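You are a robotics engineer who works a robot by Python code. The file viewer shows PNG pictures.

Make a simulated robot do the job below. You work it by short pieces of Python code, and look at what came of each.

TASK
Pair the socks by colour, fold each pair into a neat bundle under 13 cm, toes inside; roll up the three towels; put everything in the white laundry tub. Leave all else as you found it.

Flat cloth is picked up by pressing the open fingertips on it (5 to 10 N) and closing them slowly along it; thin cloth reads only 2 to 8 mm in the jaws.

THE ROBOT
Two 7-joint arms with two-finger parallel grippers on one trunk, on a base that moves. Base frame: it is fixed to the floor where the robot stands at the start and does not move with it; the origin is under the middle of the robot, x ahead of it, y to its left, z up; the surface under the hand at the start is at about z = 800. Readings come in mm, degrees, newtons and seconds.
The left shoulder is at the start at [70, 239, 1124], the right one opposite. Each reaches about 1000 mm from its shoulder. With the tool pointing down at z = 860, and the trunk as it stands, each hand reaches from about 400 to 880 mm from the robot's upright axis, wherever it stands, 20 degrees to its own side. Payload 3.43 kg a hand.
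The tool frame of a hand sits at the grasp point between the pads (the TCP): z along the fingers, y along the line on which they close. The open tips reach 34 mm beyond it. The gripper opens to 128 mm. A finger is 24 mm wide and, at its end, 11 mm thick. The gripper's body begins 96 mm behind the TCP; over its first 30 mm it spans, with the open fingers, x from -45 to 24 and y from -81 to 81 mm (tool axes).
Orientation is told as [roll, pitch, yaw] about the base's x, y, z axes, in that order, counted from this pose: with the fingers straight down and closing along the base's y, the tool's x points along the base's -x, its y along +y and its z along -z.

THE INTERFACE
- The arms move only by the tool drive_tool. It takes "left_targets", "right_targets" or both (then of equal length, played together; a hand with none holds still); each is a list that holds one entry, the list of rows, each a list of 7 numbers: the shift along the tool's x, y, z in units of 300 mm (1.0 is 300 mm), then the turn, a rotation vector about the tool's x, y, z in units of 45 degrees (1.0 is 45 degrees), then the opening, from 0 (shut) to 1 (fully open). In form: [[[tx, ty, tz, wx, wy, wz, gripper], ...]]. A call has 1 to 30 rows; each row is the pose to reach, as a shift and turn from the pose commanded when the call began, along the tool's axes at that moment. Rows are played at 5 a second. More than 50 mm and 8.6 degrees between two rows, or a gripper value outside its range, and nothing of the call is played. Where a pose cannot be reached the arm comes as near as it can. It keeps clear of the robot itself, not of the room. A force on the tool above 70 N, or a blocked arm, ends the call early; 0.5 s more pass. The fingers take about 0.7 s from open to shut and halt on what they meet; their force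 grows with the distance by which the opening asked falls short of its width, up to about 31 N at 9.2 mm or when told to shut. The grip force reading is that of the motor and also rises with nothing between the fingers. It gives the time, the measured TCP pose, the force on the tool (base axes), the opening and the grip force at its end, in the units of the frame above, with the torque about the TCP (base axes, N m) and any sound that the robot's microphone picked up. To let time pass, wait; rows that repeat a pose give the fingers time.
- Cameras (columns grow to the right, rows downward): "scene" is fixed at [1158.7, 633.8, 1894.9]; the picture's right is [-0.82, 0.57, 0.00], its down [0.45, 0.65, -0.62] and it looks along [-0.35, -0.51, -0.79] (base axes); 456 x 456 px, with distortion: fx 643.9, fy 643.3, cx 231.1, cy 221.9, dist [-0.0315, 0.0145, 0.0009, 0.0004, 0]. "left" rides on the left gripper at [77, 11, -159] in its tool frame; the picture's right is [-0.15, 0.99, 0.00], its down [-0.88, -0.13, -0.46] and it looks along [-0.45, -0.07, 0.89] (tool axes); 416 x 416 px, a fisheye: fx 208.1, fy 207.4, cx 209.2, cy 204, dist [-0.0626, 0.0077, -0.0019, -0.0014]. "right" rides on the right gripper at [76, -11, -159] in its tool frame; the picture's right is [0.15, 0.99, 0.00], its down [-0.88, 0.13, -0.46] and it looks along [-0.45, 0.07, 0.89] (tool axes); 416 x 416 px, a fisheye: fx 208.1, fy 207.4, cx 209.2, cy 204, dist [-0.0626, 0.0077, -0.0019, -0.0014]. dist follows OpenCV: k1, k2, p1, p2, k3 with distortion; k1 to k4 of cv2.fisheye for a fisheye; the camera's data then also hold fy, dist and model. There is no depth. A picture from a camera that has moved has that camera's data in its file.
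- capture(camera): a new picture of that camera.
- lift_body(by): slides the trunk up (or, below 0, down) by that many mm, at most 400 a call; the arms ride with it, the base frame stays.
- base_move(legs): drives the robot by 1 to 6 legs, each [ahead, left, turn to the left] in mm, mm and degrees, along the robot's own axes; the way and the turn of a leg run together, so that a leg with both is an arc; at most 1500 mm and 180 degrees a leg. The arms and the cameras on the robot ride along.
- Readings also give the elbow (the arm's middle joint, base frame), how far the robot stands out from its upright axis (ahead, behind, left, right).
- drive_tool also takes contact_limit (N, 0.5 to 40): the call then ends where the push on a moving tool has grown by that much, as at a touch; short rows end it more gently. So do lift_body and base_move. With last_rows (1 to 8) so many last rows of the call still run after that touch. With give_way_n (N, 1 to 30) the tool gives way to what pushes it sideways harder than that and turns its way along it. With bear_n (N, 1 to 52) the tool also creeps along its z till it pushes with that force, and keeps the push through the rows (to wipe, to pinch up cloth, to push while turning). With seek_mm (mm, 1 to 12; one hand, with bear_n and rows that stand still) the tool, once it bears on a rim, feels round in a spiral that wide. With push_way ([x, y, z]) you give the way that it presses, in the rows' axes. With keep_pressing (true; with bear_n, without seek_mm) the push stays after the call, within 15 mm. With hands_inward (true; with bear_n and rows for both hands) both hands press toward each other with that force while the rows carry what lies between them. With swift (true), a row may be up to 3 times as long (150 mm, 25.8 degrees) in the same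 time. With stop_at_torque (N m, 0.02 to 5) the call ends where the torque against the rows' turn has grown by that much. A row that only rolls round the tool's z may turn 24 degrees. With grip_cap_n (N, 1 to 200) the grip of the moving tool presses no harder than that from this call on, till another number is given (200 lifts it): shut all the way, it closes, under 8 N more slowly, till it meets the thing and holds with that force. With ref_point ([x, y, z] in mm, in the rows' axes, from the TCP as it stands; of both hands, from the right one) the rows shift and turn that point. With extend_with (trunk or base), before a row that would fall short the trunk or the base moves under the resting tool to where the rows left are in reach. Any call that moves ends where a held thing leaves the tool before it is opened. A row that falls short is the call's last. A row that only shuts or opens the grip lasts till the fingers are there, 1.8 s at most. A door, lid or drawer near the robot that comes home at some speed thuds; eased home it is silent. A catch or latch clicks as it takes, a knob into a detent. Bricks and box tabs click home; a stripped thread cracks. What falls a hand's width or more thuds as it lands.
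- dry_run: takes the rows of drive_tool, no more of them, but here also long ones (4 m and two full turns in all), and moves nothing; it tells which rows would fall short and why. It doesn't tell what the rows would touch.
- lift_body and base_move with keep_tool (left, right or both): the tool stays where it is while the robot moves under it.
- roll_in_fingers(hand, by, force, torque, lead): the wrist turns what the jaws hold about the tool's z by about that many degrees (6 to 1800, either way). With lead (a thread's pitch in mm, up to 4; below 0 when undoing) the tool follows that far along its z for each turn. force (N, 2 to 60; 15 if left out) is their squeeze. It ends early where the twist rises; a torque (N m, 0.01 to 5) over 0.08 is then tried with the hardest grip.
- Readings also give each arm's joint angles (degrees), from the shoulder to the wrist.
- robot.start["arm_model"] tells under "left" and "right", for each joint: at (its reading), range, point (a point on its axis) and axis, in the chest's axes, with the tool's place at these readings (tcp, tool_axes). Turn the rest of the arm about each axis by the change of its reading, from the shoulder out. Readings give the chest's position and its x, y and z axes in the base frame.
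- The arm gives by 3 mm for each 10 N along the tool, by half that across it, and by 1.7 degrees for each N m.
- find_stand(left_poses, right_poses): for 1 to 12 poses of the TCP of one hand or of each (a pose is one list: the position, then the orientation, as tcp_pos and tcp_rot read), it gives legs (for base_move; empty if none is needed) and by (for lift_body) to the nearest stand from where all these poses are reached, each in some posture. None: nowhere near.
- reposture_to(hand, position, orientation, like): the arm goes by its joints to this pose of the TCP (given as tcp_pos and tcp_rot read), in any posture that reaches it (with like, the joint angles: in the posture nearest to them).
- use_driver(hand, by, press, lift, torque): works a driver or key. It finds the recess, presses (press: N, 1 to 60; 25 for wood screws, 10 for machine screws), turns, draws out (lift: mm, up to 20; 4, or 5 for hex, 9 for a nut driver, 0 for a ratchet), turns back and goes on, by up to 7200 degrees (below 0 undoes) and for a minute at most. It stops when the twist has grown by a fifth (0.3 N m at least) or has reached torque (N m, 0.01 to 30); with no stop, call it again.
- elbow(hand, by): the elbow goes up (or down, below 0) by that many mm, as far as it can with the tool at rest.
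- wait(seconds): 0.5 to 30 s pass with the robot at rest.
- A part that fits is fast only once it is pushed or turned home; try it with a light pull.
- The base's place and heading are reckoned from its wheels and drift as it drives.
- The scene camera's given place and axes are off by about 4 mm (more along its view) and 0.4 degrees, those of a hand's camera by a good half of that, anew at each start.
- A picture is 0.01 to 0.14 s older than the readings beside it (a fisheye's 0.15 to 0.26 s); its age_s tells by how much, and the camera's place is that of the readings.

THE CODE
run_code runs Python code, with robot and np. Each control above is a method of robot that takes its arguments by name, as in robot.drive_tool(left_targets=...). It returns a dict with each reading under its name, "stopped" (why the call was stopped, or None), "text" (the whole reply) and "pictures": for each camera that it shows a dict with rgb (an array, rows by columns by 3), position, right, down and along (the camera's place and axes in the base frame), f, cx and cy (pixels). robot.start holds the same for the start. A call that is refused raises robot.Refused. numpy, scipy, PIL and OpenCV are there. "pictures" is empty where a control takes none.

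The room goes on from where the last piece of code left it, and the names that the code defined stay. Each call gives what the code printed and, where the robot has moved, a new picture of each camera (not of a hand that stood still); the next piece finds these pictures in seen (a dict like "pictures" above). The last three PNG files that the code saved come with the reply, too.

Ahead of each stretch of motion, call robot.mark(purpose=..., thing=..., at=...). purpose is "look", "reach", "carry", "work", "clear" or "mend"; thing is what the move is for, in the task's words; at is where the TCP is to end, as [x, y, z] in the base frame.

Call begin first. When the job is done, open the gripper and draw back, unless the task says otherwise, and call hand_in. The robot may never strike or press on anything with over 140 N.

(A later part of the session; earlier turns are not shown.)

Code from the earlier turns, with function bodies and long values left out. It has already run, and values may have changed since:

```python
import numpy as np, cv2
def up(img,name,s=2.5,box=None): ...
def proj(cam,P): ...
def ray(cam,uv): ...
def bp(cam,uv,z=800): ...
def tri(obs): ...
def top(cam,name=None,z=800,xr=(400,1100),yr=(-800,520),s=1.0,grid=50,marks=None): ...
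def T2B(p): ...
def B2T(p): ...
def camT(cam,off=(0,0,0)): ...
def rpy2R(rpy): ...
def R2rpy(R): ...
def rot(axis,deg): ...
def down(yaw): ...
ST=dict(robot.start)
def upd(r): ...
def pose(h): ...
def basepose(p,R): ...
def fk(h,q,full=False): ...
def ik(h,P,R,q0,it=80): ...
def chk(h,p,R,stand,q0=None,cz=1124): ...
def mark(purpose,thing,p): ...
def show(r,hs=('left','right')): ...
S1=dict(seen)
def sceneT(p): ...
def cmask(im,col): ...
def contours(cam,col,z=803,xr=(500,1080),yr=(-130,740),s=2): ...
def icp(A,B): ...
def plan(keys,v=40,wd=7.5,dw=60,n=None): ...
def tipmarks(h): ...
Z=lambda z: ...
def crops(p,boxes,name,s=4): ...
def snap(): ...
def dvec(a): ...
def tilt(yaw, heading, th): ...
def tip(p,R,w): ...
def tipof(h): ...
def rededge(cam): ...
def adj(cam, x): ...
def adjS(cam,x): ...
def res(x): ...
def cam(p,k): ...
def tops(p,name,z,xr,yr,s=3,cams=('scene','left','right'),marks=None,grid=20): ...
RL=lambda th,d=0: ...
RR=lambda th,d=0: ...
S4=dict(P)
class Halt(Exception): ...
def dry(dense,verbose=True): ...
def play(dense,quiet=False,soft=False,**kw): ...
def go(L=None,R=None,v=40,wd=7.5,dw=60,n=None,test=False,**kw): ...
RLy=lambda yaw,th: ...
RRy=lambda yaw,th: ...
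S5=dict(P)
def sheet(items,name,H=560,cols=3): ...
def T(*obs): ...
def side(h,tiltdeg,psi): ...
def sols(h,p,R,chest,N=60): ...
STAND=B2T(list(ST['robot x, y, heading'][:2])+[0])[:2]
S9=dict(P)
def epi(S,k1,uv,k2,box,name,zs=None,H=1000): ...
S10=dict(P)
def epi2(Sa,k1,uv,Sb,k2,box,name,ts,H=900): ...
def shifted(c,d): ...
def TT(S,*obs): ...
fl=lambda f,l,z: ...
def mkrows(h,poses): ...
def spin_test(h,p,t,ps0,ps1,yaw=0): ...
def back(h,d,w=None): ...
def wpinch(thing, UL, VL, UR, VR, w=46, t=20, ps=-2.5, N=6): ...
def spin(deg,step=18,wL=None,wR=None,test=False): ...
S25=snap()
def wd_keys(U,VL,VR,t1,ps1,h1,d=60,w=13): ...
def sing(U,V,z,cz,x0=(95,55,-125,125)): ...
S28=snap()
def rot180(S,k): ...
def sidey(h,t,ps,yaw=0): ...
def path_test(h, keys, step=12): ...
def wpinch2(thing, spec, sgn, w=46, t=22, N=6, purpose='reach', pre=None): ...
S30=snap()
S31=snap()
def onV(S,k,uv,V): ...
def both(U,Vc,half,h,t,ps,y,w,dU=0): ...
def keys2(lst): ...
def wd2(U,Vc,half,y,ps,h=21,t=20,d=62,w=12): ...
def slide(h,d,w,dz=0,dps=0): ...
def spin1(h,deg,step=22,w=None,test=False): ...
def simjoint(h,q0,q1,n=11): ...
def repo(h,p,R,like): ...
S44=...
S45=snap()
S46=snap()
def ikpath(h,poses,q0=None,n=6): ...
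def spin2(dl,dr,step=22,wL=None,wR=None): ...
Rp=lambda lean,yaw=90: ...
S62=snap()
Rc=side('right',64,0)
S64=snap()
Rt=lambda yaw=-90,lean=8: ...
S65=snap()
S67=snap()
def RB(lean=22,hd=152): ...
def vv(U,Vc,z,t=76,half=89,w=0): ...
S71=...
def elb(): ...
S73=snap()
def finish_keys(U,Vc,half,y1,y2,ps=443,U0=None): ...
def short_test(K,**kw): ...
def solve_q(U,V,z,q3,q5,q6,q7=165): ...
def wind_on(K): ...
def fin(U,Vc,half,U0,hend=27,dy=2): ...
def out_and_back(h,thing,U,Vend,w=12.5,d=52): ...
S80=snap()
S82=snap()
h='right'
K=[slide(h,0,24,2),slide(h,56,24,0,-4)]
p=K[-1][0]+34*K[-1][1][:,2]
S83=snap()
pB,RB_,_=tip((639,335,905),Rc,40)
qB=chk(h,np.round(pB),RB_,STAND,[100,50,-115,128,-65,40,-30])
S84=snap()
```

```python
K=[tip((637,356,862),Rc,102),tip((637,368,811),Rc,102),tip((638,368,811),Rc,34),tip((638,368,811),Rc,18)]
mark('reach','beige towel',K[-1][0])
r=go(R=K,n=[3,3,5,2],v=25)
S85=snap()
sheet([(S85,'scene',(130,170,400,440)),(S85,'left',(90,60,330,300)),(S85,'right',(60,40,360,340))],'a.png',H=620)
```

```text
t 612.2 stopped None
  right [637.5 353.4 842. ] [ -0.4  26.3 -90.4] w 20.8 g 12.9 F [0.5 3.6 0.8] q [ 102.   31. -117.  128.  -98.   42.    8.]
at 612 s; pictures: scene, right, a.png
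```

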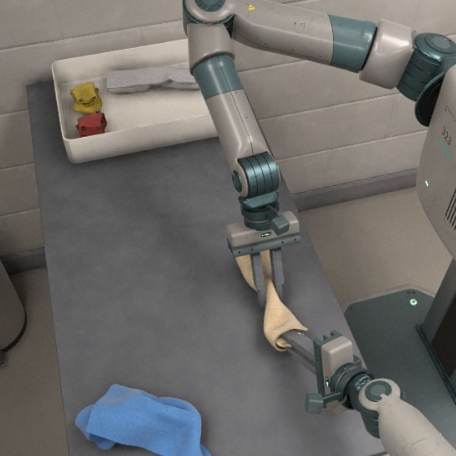

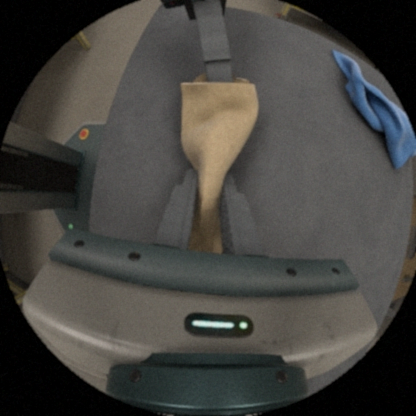

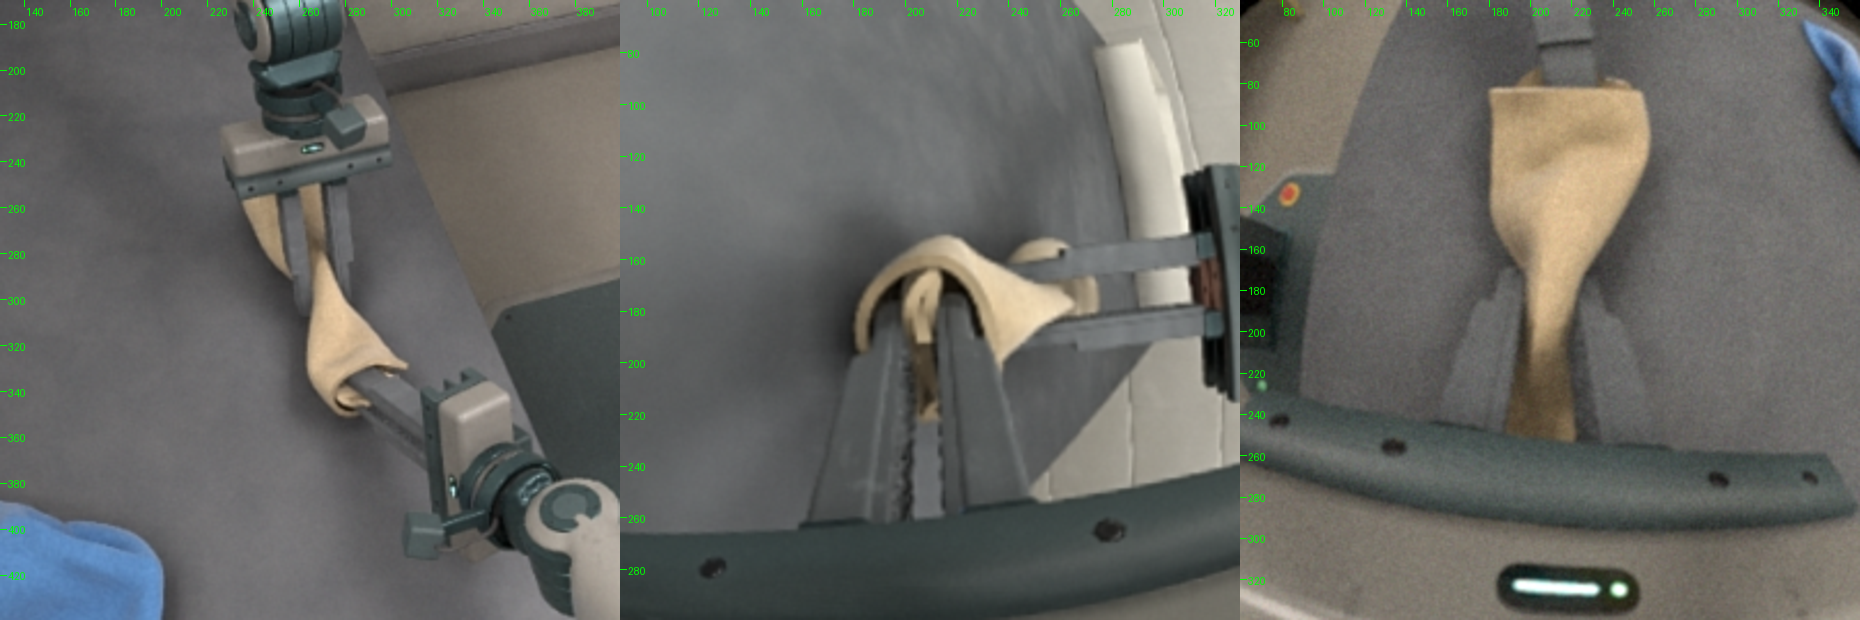

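```python
h='left'
K=[slide(h,0,24,2),slide(h,58,24,0,-4)]
p=K[-1][0]+34*K[-1][1][:,2]
K.append(tip((p[0]+4,p[1]+16,885),sidey(h,25,420,18),42))
mark('clear','beige towel',K[1][0])
go(L=K,n=[2,4,3],v=22,wd=8.2)
S86=snap()
sheet([(S86,'scene',(130,170,400,440)),(S86,'left',(90,60,330,300)),(S86,'right',(60,40,360,340))],'a.png',H=620)
tops(S86,'b.png',830,(540,1000),(-440,-80),s=1.8,cams=('scene',))
```

```text
t 615.3 stopped None
  left [616.2 552.6 899.9] [  61.6   27.  -175.3] w 42.0 g 0.0 F [-3.1  3.4 -0.1] q [ 113.   74. -143.  138.  152.   -5.  156.]
at 615 s; pictures: scene, left, a.png, b.png
```

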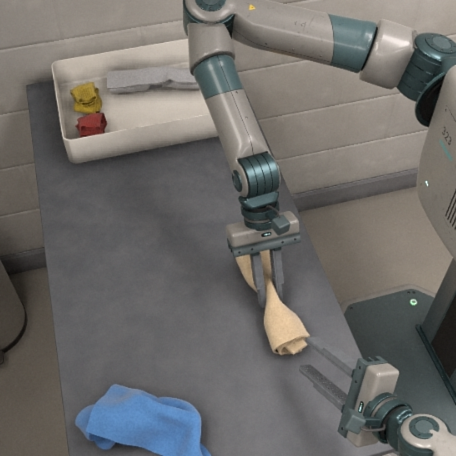

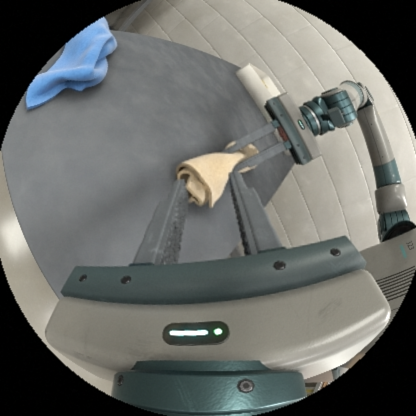

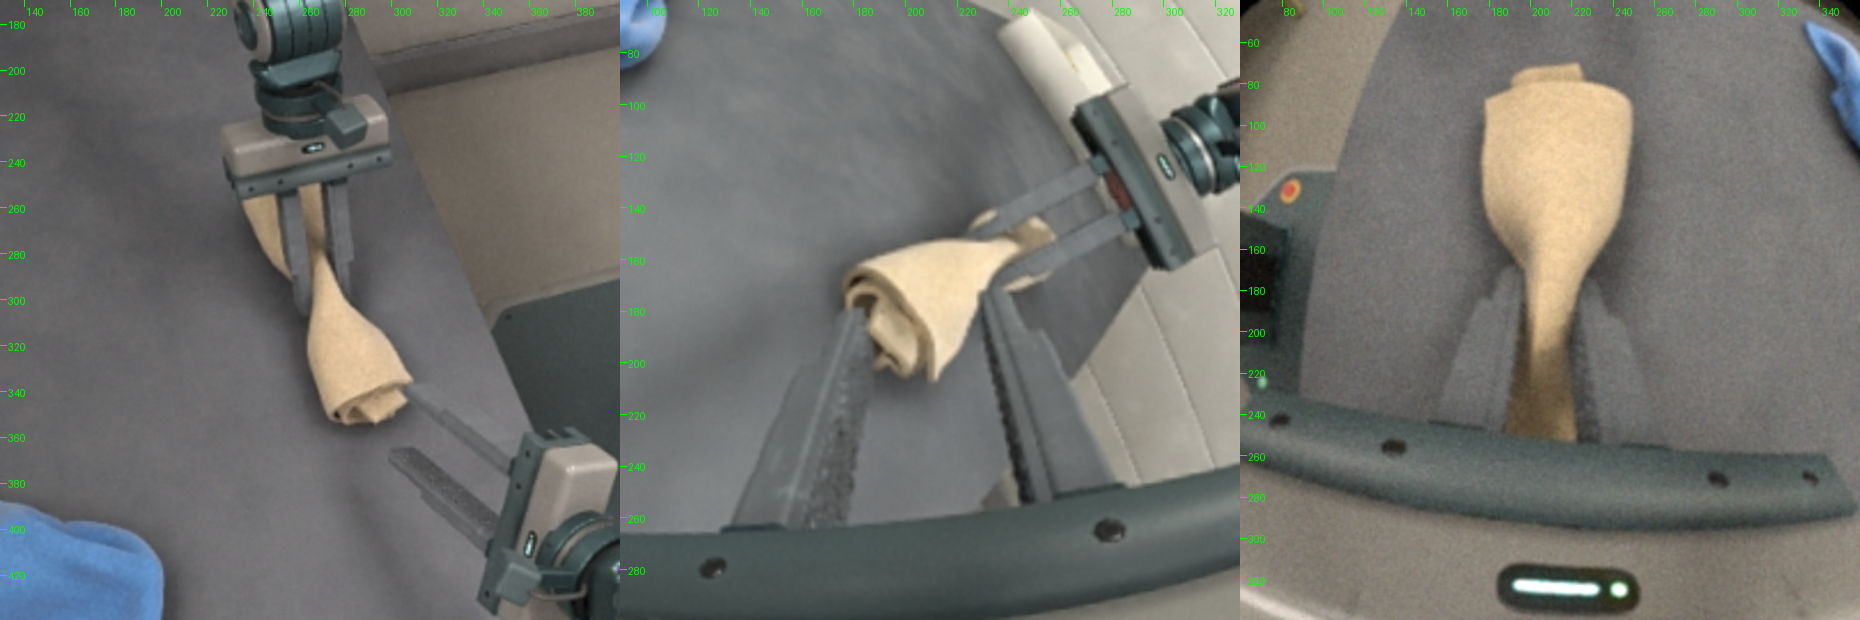

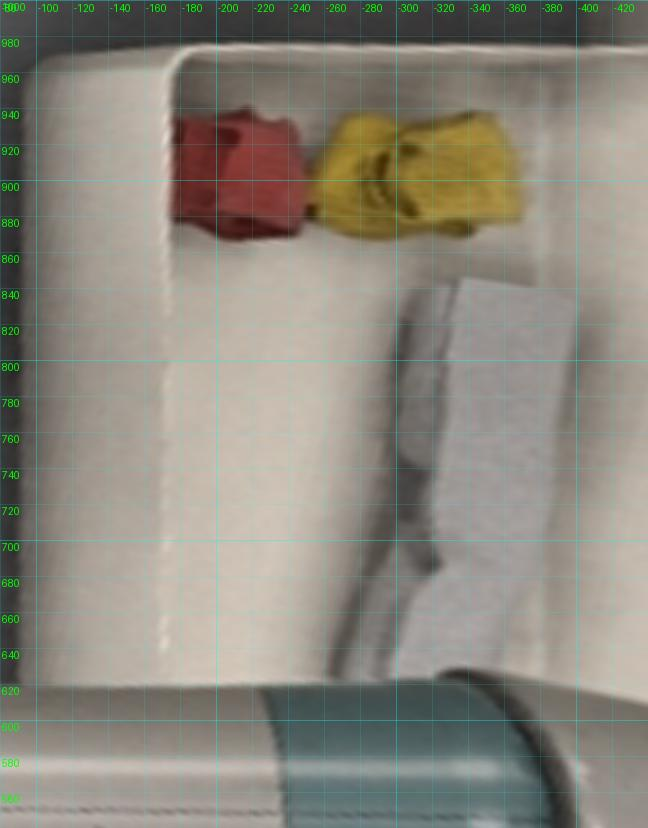

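```python
tops(S80,'a.png',808,(540,1000),(-440,-80),s=1.6,cams=('scene',))
tops(S82,'b.png',838,(540,1000),(-440,-80),s=1.6,cams=('scene',))
sheet([(S82,'scene',(40,30,250,170))],'c.png',H=900)
```

```text
at 615 s; pictures: a.png, b.png, c.png
```

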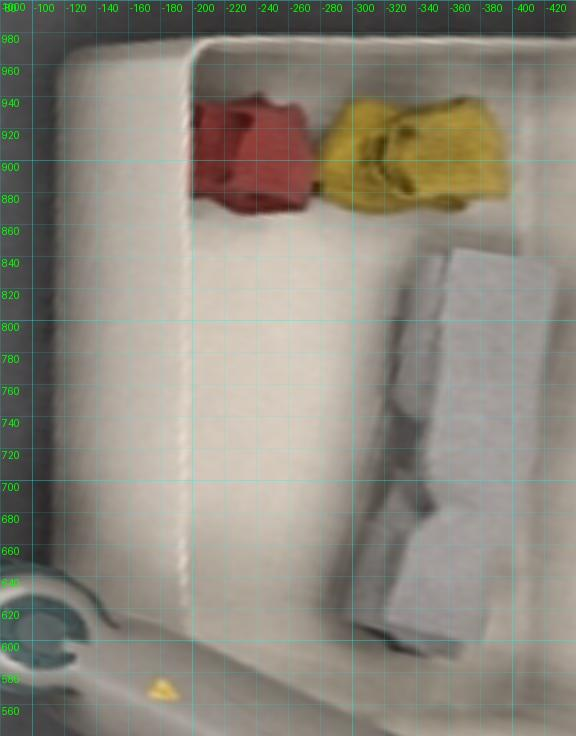

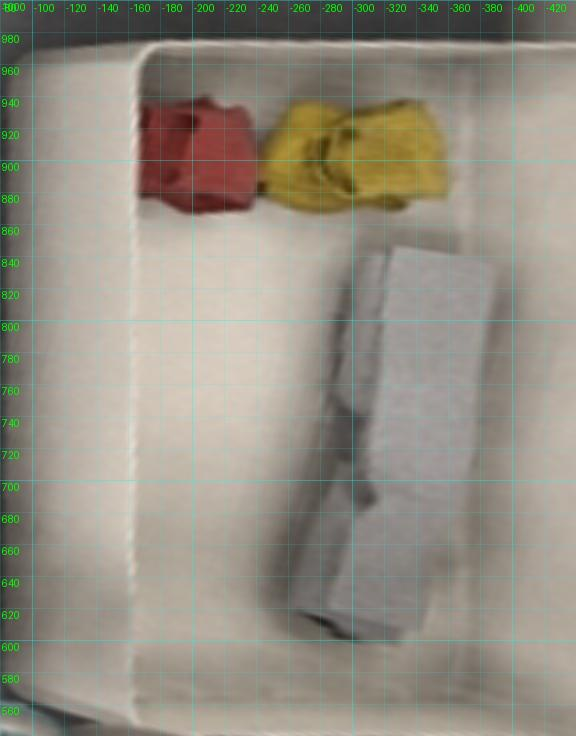

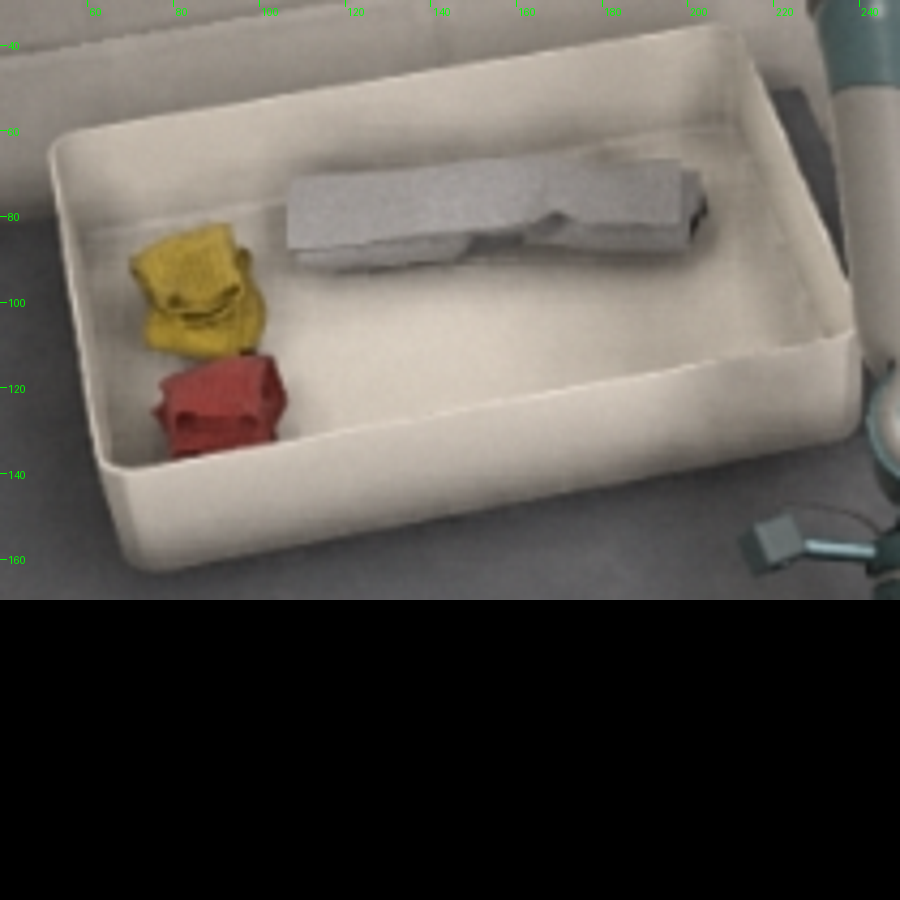

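```python
K=[tip((643,364,848),Rc,18),tip((680,275,955),Rt(-22,0),18),tip((715,-60,985),Rt(-78,0),18),tip((725,-238,960),Rt(-94,0),18),tip((725,-261,890),Rt(-94,0),18)]
print(go(R=K,v=[22,40,44,36,26],wd=7,test=True))
mark('carry','beige towel',tip((725,-261,815),Rt(-94,0),18)[0])
r=go(R=K,v=[22,40,44,36,26],wd=7); elb()
S87=snap()
sheet([(S87,'scene',(40,10,290,260)),(S87,'left',(200,40,400,240)),(S87,'right',(0,0,416,416))],'a.png',H=620)
```

```text
21 rows; every row is in reach
True
t 620.8 stopped None
  right [ 708.9 -260.8  917.9] [ -0.3  25.9 175.8] w 20.0 g 6.7 F [ 0.1  1.  -0.3] q [ 119.   93. -116.  106.  -98.   69.   19.]
{'left_elbow': array([ 394., 1016., 1151.]), 'right_elbow': array([ 269., -298., 1111.])}
at 621 s; pictures: scene, right, a.png
```

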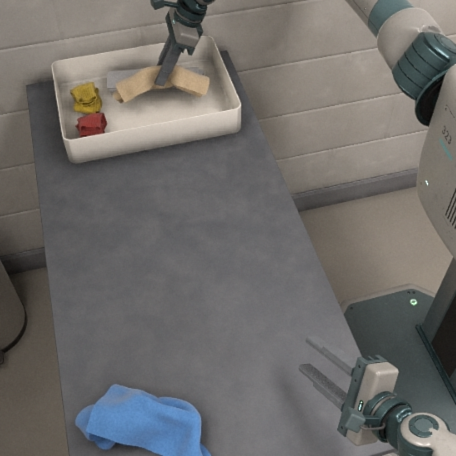

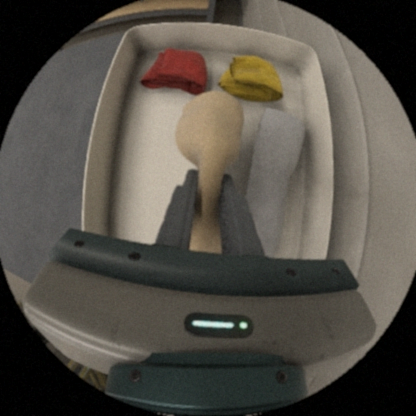

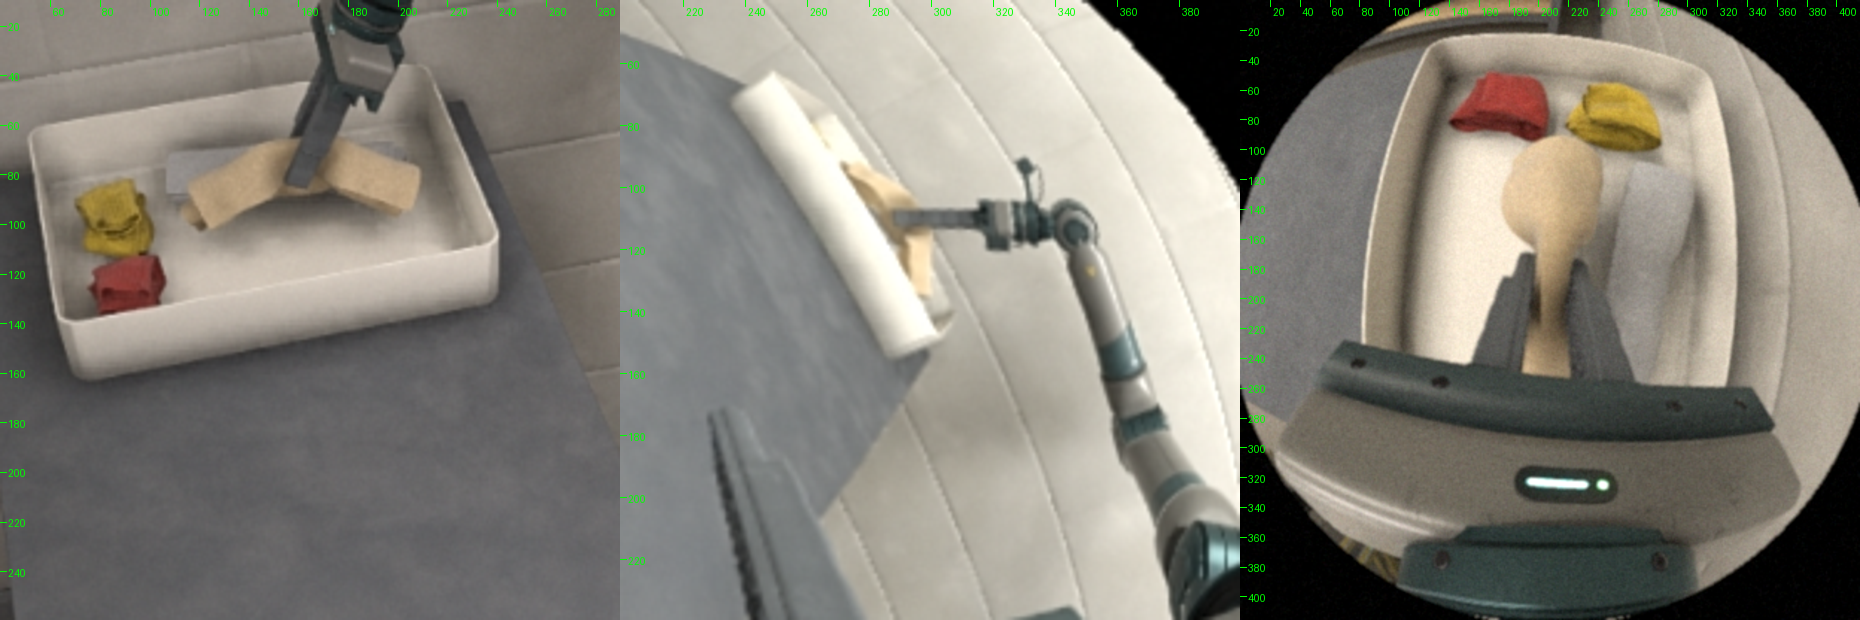

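```python
R_=Rt(-94,0)
r=go(R=[tip((725,-262,845),R_,18),tip((725,-262,816),R_,18)],n=[3,3],quiet=True)
p=tipof('right')
K=[tip(p,R_,58),tip(p-R_[:,2]*70,R_,62),tip((680,-225,960),Rt(-90,0),62)]
mark('clear','beige towel',K[-1][0])
r=go(R=K,n=[4,4,2],v=30)
S88=snap()
sheet([(S88,'scene',(40,10,290,260)),(S88,'right',(0,0,416,416))],'a.png',H=800)
```

```text
t 625.2 stopped None
  right [ 664.5 -224.8  988.2] [  0.2  26.1 180. ] w 60.2 g 0.0 F [ 0.3  0.5 -1.2] q [ 122.   97. -106.  115.  -95.   82.   18.]
at 625 s; pictures: scene, right, a.png
```

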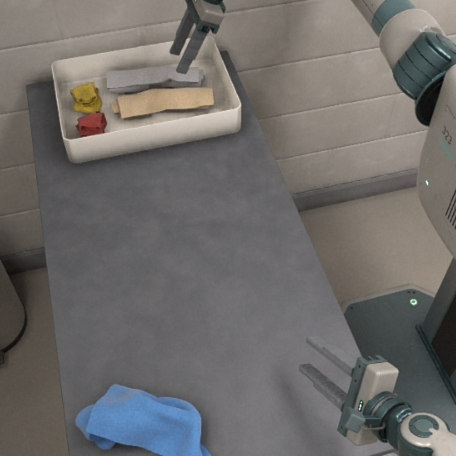

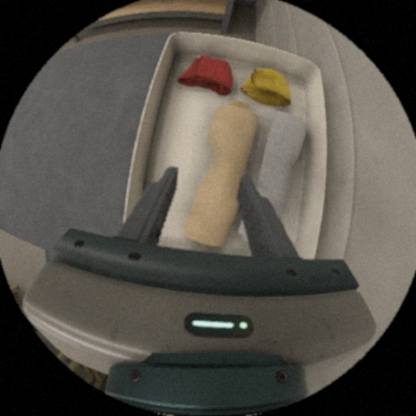

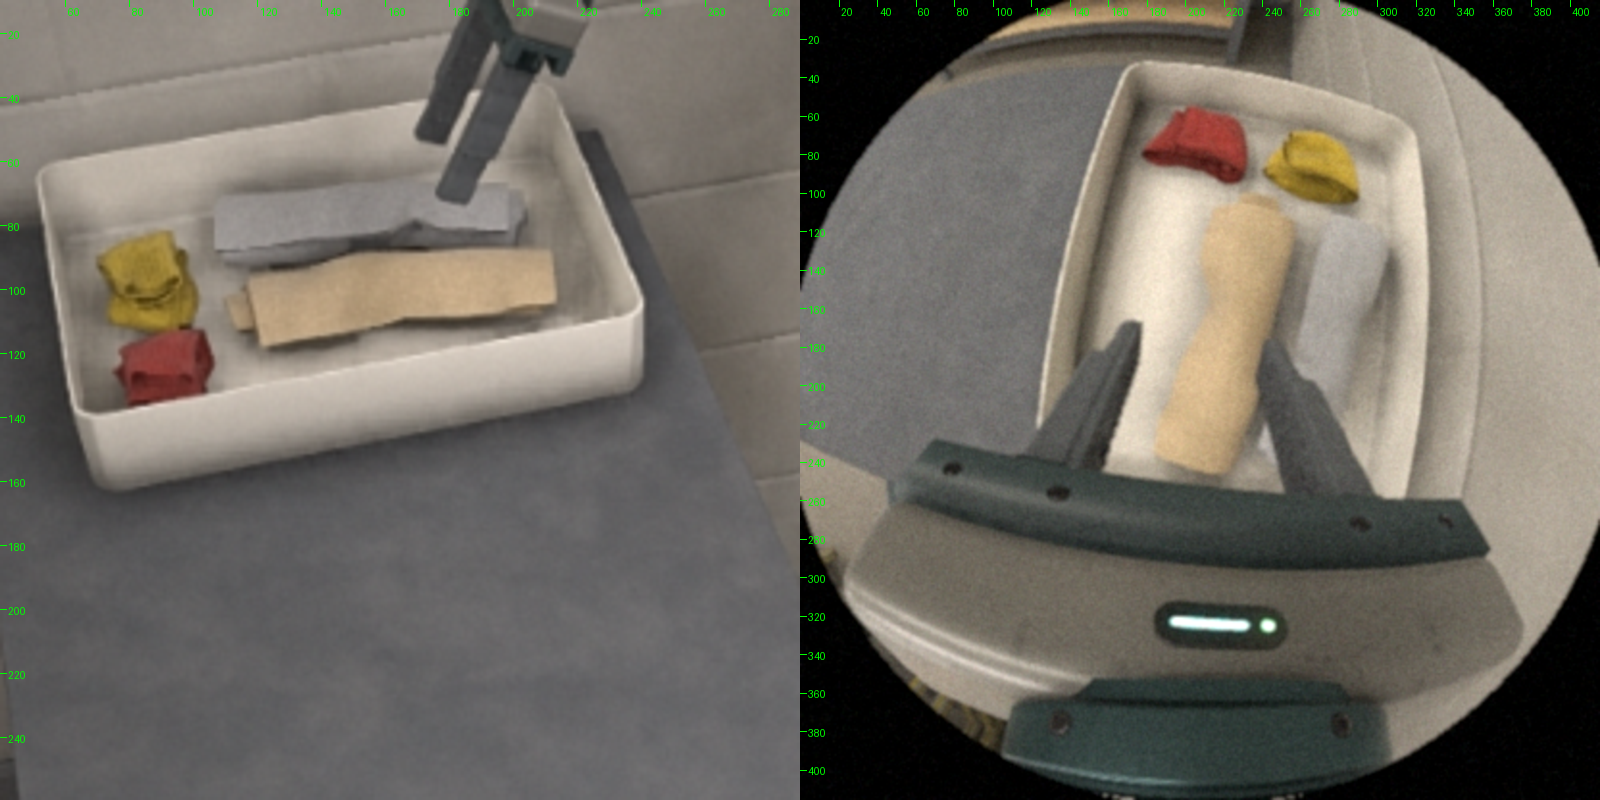

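```python
def crop_at(S,k,P,rad):
    c=cam(S,k); uv=np.array(proj(c,np.array([P],float))).ravel()
    u,v=int(uv[0]),int(uv[1]); return (S,k,(u-rad,v-rad,u+rad,v+rad))
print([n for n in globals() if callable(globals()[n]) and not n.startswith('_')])
PB=[930,550,820]
for nm in ['S%d'%i for i in range(0,89)]:
    if nm in globals():
        S=globals()[nm]
        for k in('left','right'):
            if k in S:
                c=cam(S,k); d=np.array(PB)-c['position']; D=np.linalg.norm(d); a=np.degrees(np.arccos(d@c['along']/D))
                if D<520 and a<62: print(nm,k,np.round(c['position']),round(D),round(a))
```

```text
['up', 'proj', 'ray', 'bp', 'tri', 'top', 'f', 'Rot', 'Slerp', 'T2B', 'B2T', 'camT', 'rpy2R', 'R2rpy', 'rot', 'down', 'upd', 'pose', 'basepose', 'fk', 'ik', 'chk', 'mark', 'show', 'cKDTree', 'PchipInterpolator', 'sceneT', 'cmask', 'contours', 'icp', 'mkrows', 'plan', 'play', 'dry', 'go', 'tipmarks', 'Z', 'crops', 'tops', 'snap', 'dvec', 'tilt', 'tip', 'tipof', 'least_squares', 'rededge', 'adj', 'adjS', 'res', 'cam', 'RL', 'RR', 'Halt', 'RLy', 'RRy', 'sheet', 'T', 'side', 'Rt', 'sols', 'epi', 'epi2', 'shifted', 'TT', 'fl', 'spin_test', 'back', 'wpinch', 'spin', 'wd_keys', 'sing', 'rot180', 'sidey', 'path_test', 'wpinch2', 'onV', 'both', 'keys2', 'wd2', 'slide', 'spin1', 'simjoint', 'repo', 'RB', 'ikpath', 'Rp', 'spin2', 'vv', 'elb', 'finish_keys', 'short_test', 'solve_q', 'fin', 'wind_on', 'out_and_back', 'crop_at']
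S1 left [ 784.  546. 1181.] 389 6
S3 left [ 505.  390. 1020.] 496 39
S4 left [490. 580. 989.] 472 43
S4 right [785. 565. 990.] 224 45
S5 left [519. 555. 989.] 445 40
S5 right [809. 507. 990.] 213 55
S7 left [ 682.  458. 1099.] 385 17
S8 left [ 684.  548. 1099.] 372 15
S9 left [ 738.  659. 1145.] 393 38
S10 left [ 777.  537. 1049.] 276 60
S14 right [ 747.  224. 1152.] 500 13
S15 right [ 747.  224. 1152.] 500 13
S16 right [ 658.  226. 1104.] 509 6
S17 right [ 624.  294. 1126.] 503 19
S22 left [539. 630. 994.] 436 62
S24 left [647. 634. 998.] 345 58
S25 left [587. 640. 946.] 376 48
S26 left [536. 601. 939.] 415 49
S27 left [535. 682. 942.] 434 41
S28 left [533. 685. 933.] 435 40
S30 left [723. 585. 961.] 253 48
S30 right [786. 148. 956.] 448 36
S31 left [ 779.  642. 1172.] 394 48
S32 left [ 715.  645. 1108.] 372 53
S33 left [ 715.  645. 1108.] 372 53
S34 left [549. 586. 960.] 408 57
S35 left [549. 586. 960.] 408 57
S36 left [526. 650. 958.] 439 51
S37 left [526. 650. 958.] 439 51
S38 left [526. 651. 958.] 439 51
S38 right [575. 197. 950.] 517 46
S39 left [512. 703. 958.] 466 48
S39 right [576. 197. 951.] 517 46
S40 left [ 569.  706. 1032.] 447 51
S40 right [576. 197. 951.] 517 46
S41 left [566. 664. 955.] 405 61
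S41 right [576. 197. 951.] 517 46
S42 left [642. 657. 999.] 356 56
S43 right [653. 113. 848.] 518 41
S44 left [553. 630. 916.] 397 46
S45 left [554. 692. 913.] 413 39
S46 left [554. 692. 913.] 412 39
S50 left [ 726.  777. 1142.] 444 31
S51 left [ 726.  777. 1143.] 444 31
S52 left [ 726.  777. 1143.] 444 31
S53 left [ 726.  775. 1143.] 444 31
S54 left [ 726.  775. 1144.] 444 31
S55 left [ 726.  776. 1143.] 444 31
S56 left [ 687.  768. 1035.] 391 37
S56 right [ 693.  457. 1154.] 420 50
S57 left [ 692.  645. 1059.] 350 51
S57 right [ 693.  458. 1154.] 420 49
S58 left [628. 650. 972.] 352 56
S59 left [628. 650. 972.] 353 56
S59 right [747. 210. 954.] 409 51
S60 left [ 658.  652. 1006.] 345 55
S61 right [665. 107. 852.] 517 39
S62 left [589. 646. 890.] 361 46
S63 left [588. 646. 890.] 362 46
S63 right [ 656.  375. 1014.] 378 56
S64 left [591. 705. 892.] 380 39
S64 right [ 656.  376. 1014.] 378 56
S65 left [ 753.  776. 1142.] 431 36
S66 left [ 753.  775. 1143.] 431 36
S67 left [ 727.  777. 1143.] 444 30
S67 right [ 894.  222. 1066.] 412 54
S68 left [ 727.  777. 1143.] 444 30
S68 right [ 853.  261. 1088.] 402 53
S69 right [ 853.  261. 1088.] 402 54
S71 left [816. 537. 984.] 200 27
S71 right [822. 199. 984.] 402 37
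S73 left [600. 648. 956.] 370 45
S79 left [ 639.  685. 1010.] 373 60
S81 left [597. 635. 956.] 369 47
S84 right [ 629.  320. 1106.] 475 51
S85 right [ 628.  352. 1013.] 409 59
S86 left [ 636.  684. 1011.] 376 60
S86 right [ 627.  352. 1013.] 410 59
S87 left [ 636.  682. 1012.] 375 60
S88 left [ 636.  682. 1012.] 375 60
at 625 s; pictures: none, as the robot has not moved
```

```python
def blue_crop(S,k,pad=14):
    a=S[k]['rgb'].astype(int); m=(a[...,2]-a[...,0]>45)&(a[...,2]>90)
    import scipy.ndimage as ndi
    l,n=ndi.label(ndi.binary_opening(m)); 
    if n==0: return (S,k,(0,0,416,416))
    i=np.argmax(ndi.sum(m,l,range(1,n+1)))+1; ys,xs=np.nonzero(l==i)
    cx,cy=(xs.min()+xs.max())//2,(ys.min()+ys.max())//2; r=max(xs.max()-xs.min(),ys.max()-ys.min())//2+pad
    return (S,k,(int(cx-r),int(cy-r),int(cx+r),int(cy+r)))
sheet([blue_crop(S71,'left'),blue_crop(S30,'left'),blue_crop(S10,'left'),blue_crop(S88,'scene'),blue_crop(S4,'right'),blue_crop(S5,'right')],'a.png',H=640)
sheet([blue_crop(S1,'left'),blue_crop(S9,'left'),blue_crop(S31,'left'),blue_crop(S71,'right'),blue_crop(S67,'right'),blue_crop(S65,'left')],'b.png',H=640)
tops(S71,'c.png',815,(780,1080),(400,700),s=2.2,cams=('scene','left','right'))
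```

```text
at 625 s; pictures: a.png, b.png, c.png
```

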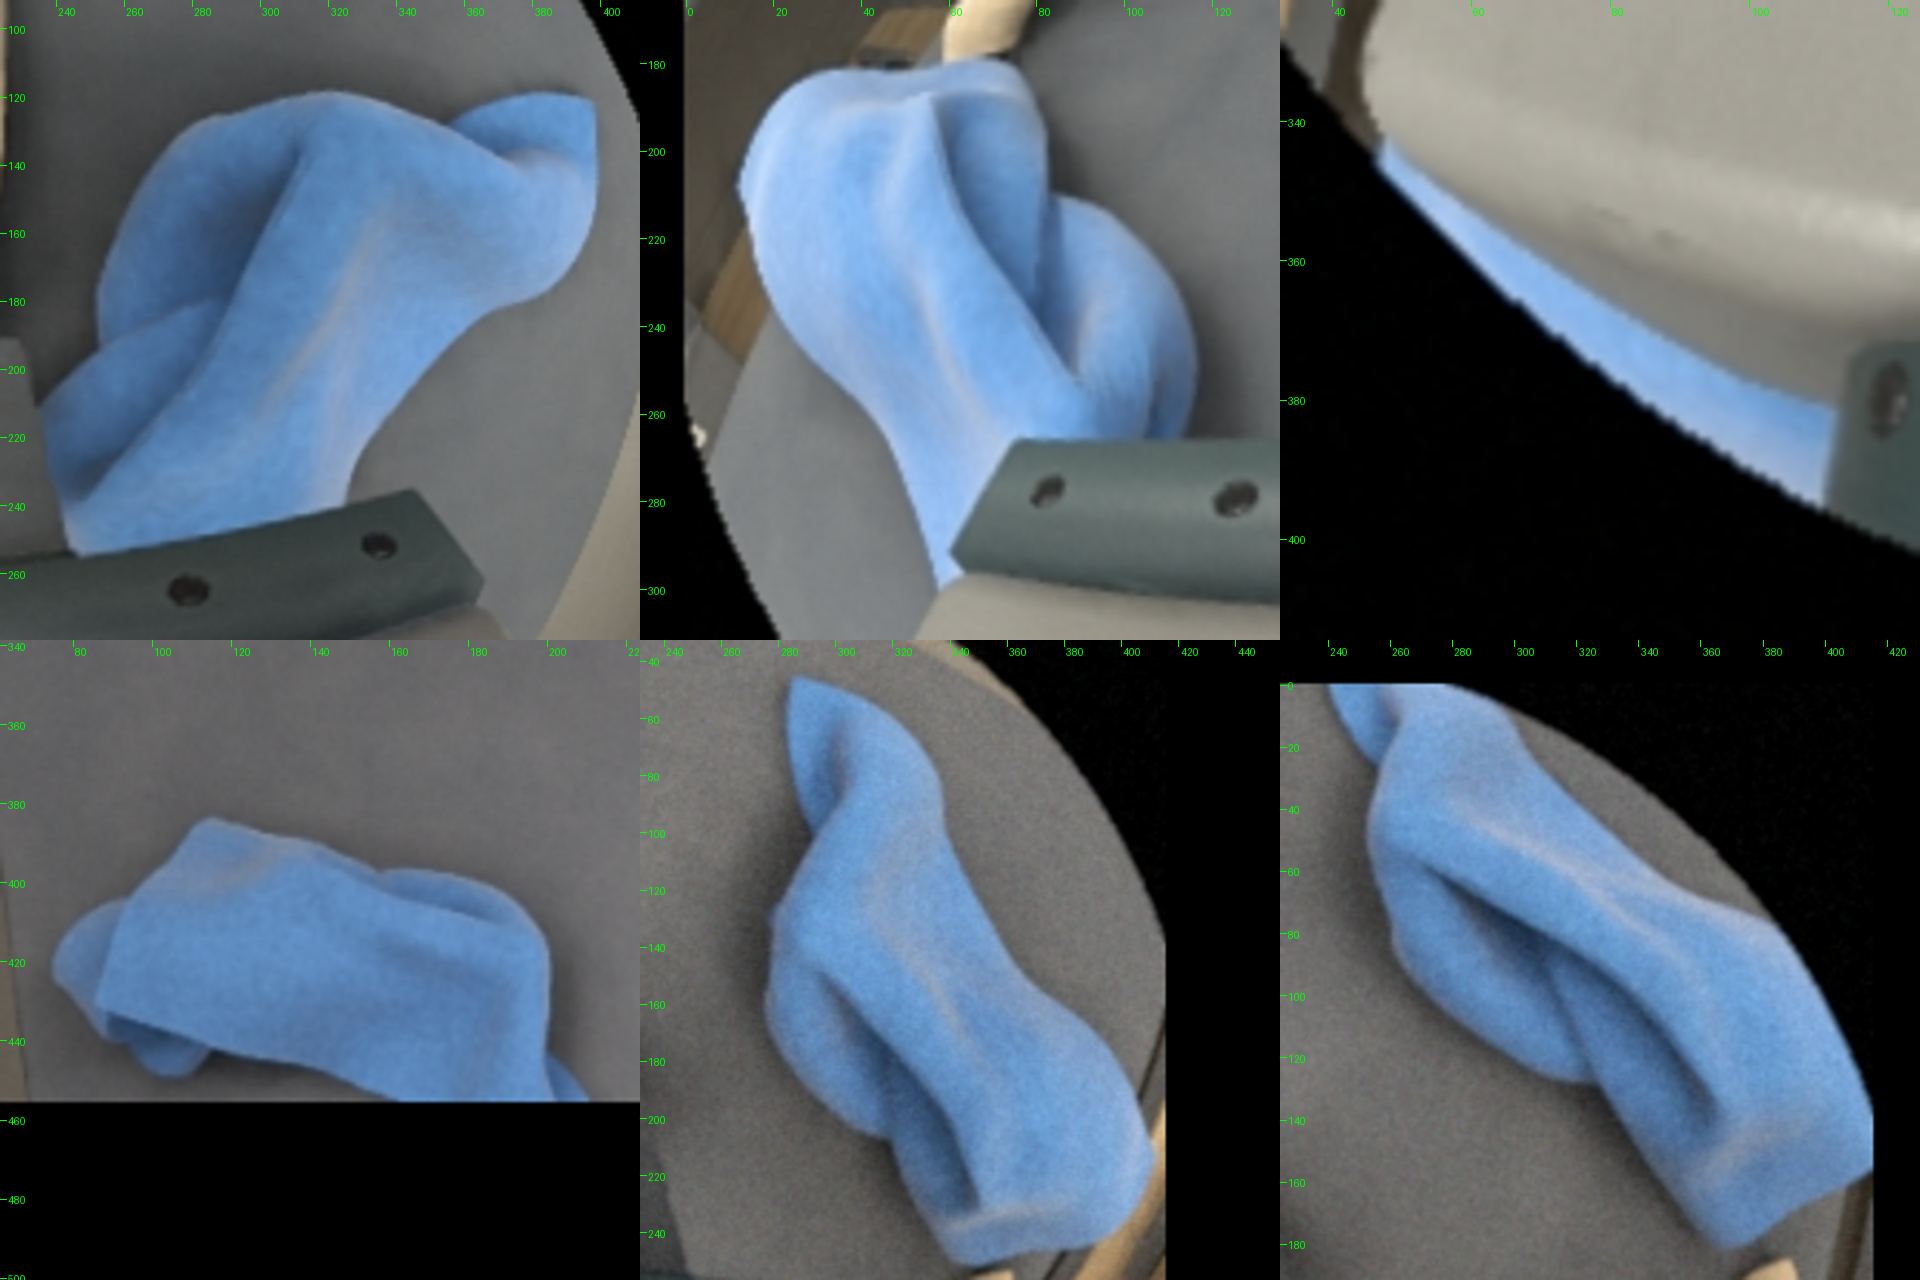

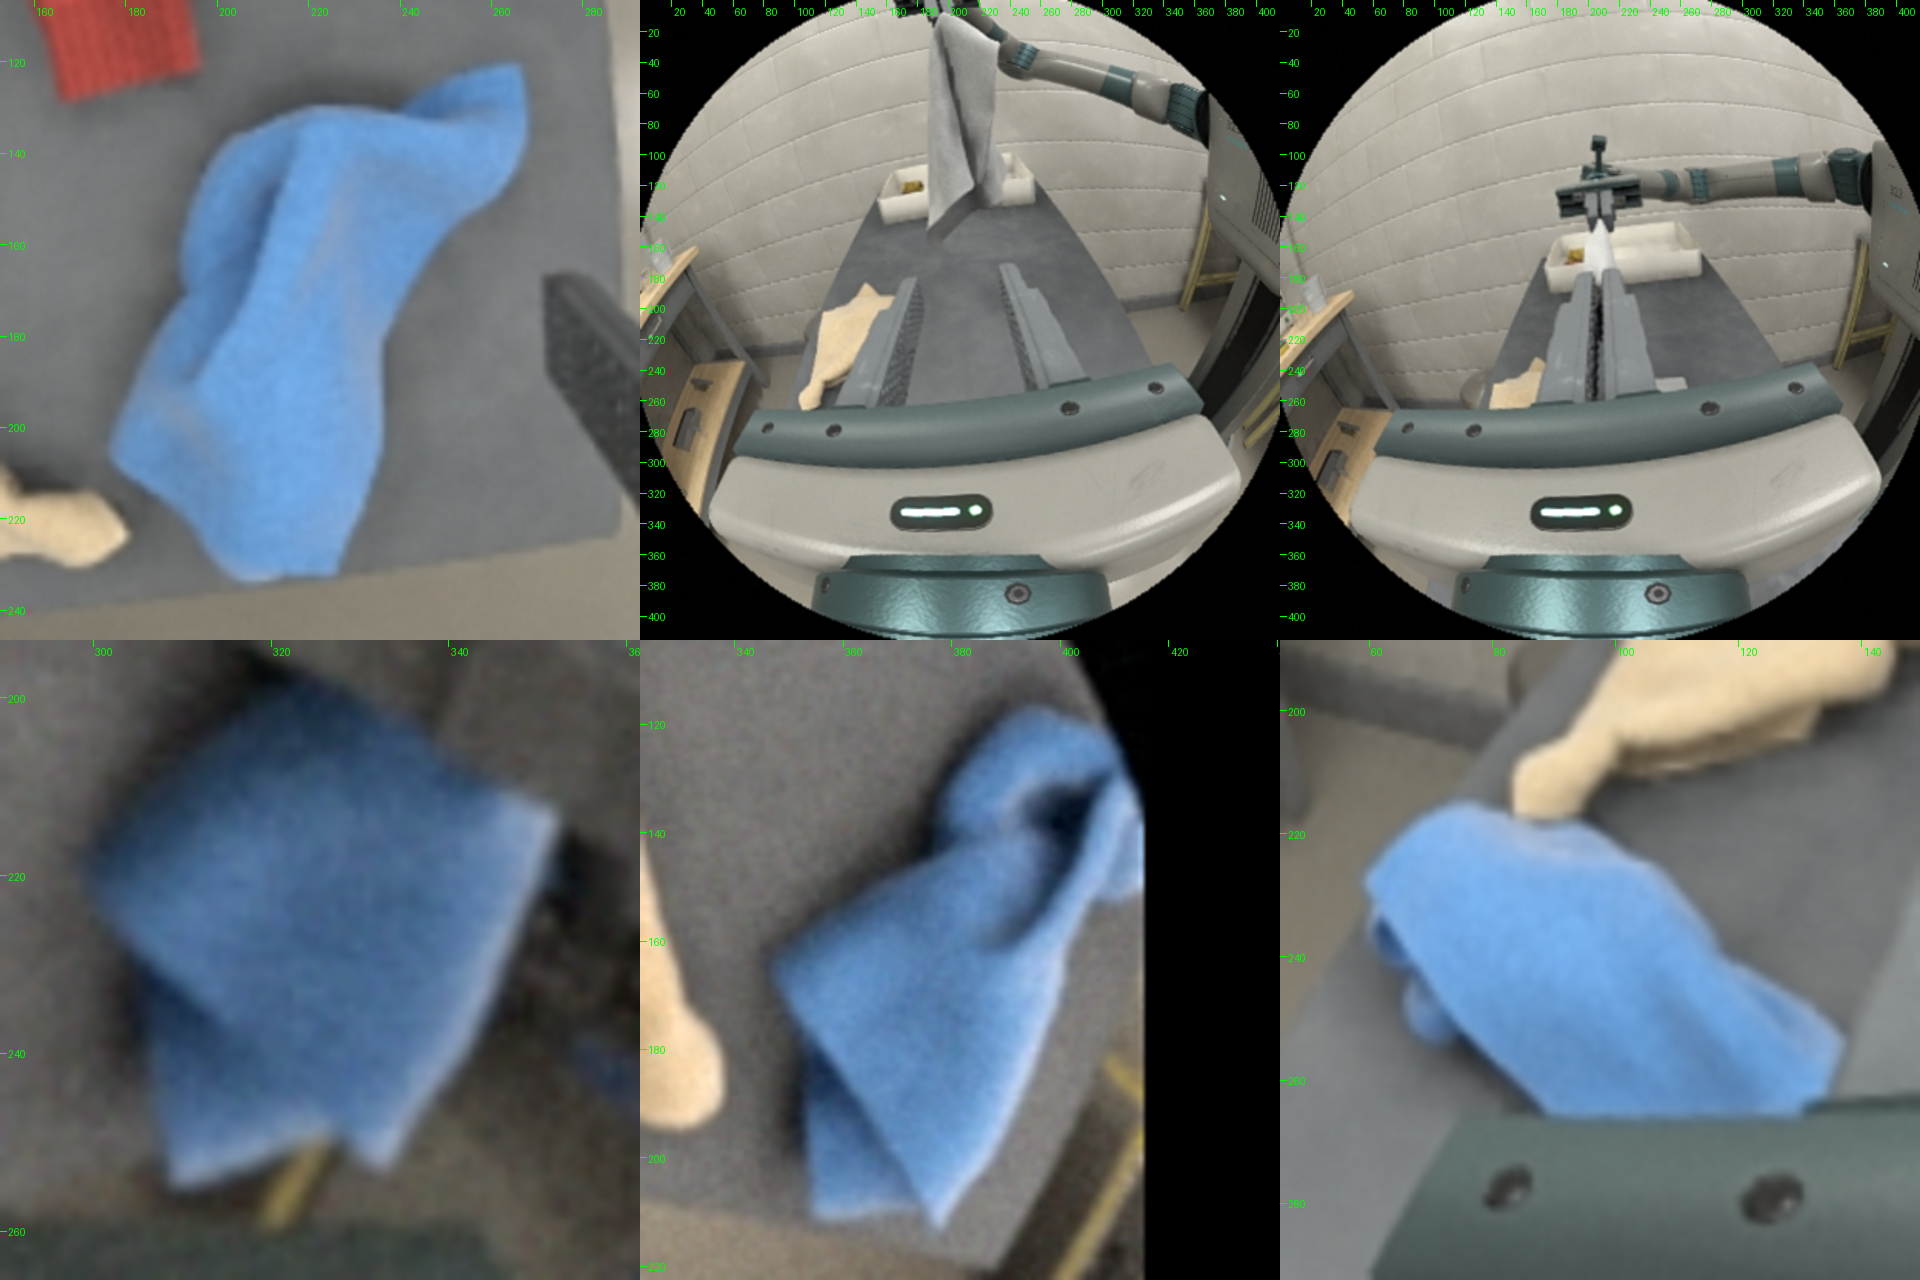

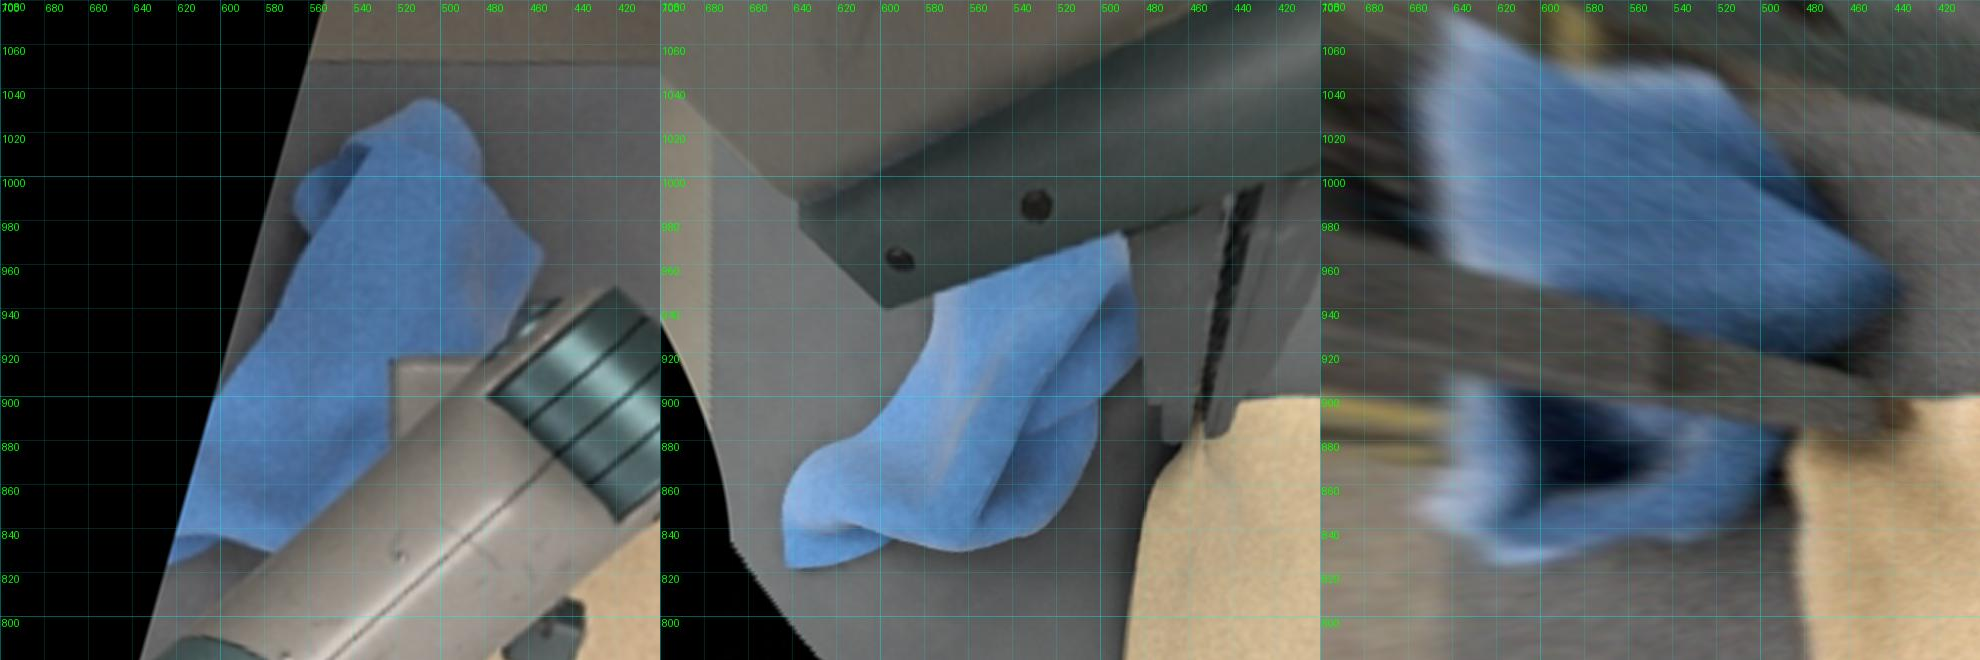

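```python
sheet([(S71,'left',(340,100,416,190)),(S4,'right',(265,35,355,125)),(S1,'left',(230,110,280,160)),(S44,'left',(0,60,160,260)),(S62,'left',(0,60,160,260)),(S64,'left',(0,60,160,260))],'a.png',H=640)
sheet([blue_crop(S,'left') for S in (S25,S28,S45,S46,S73,S88)],'b.png',H=640)
print(T((S71,'left',(397.5,120.5)),(S4,'right',(286,45)),(S1,'left',(265.5,120.5))))
print(T((S88,'scene',(86,431)),(S67,'right',(378,212)),(S1,'left',(225.5,231.5)),(S65,'left',(59,228))))
```

```text
(array([821., 647., 807.]), array([0.6, 0.9, 0.6]))
(array([1014.,  542.,  854.]), array([1.2, 2.8, 2.7, 3.8]))
at 625 s; pictures: a.png, b.png
```

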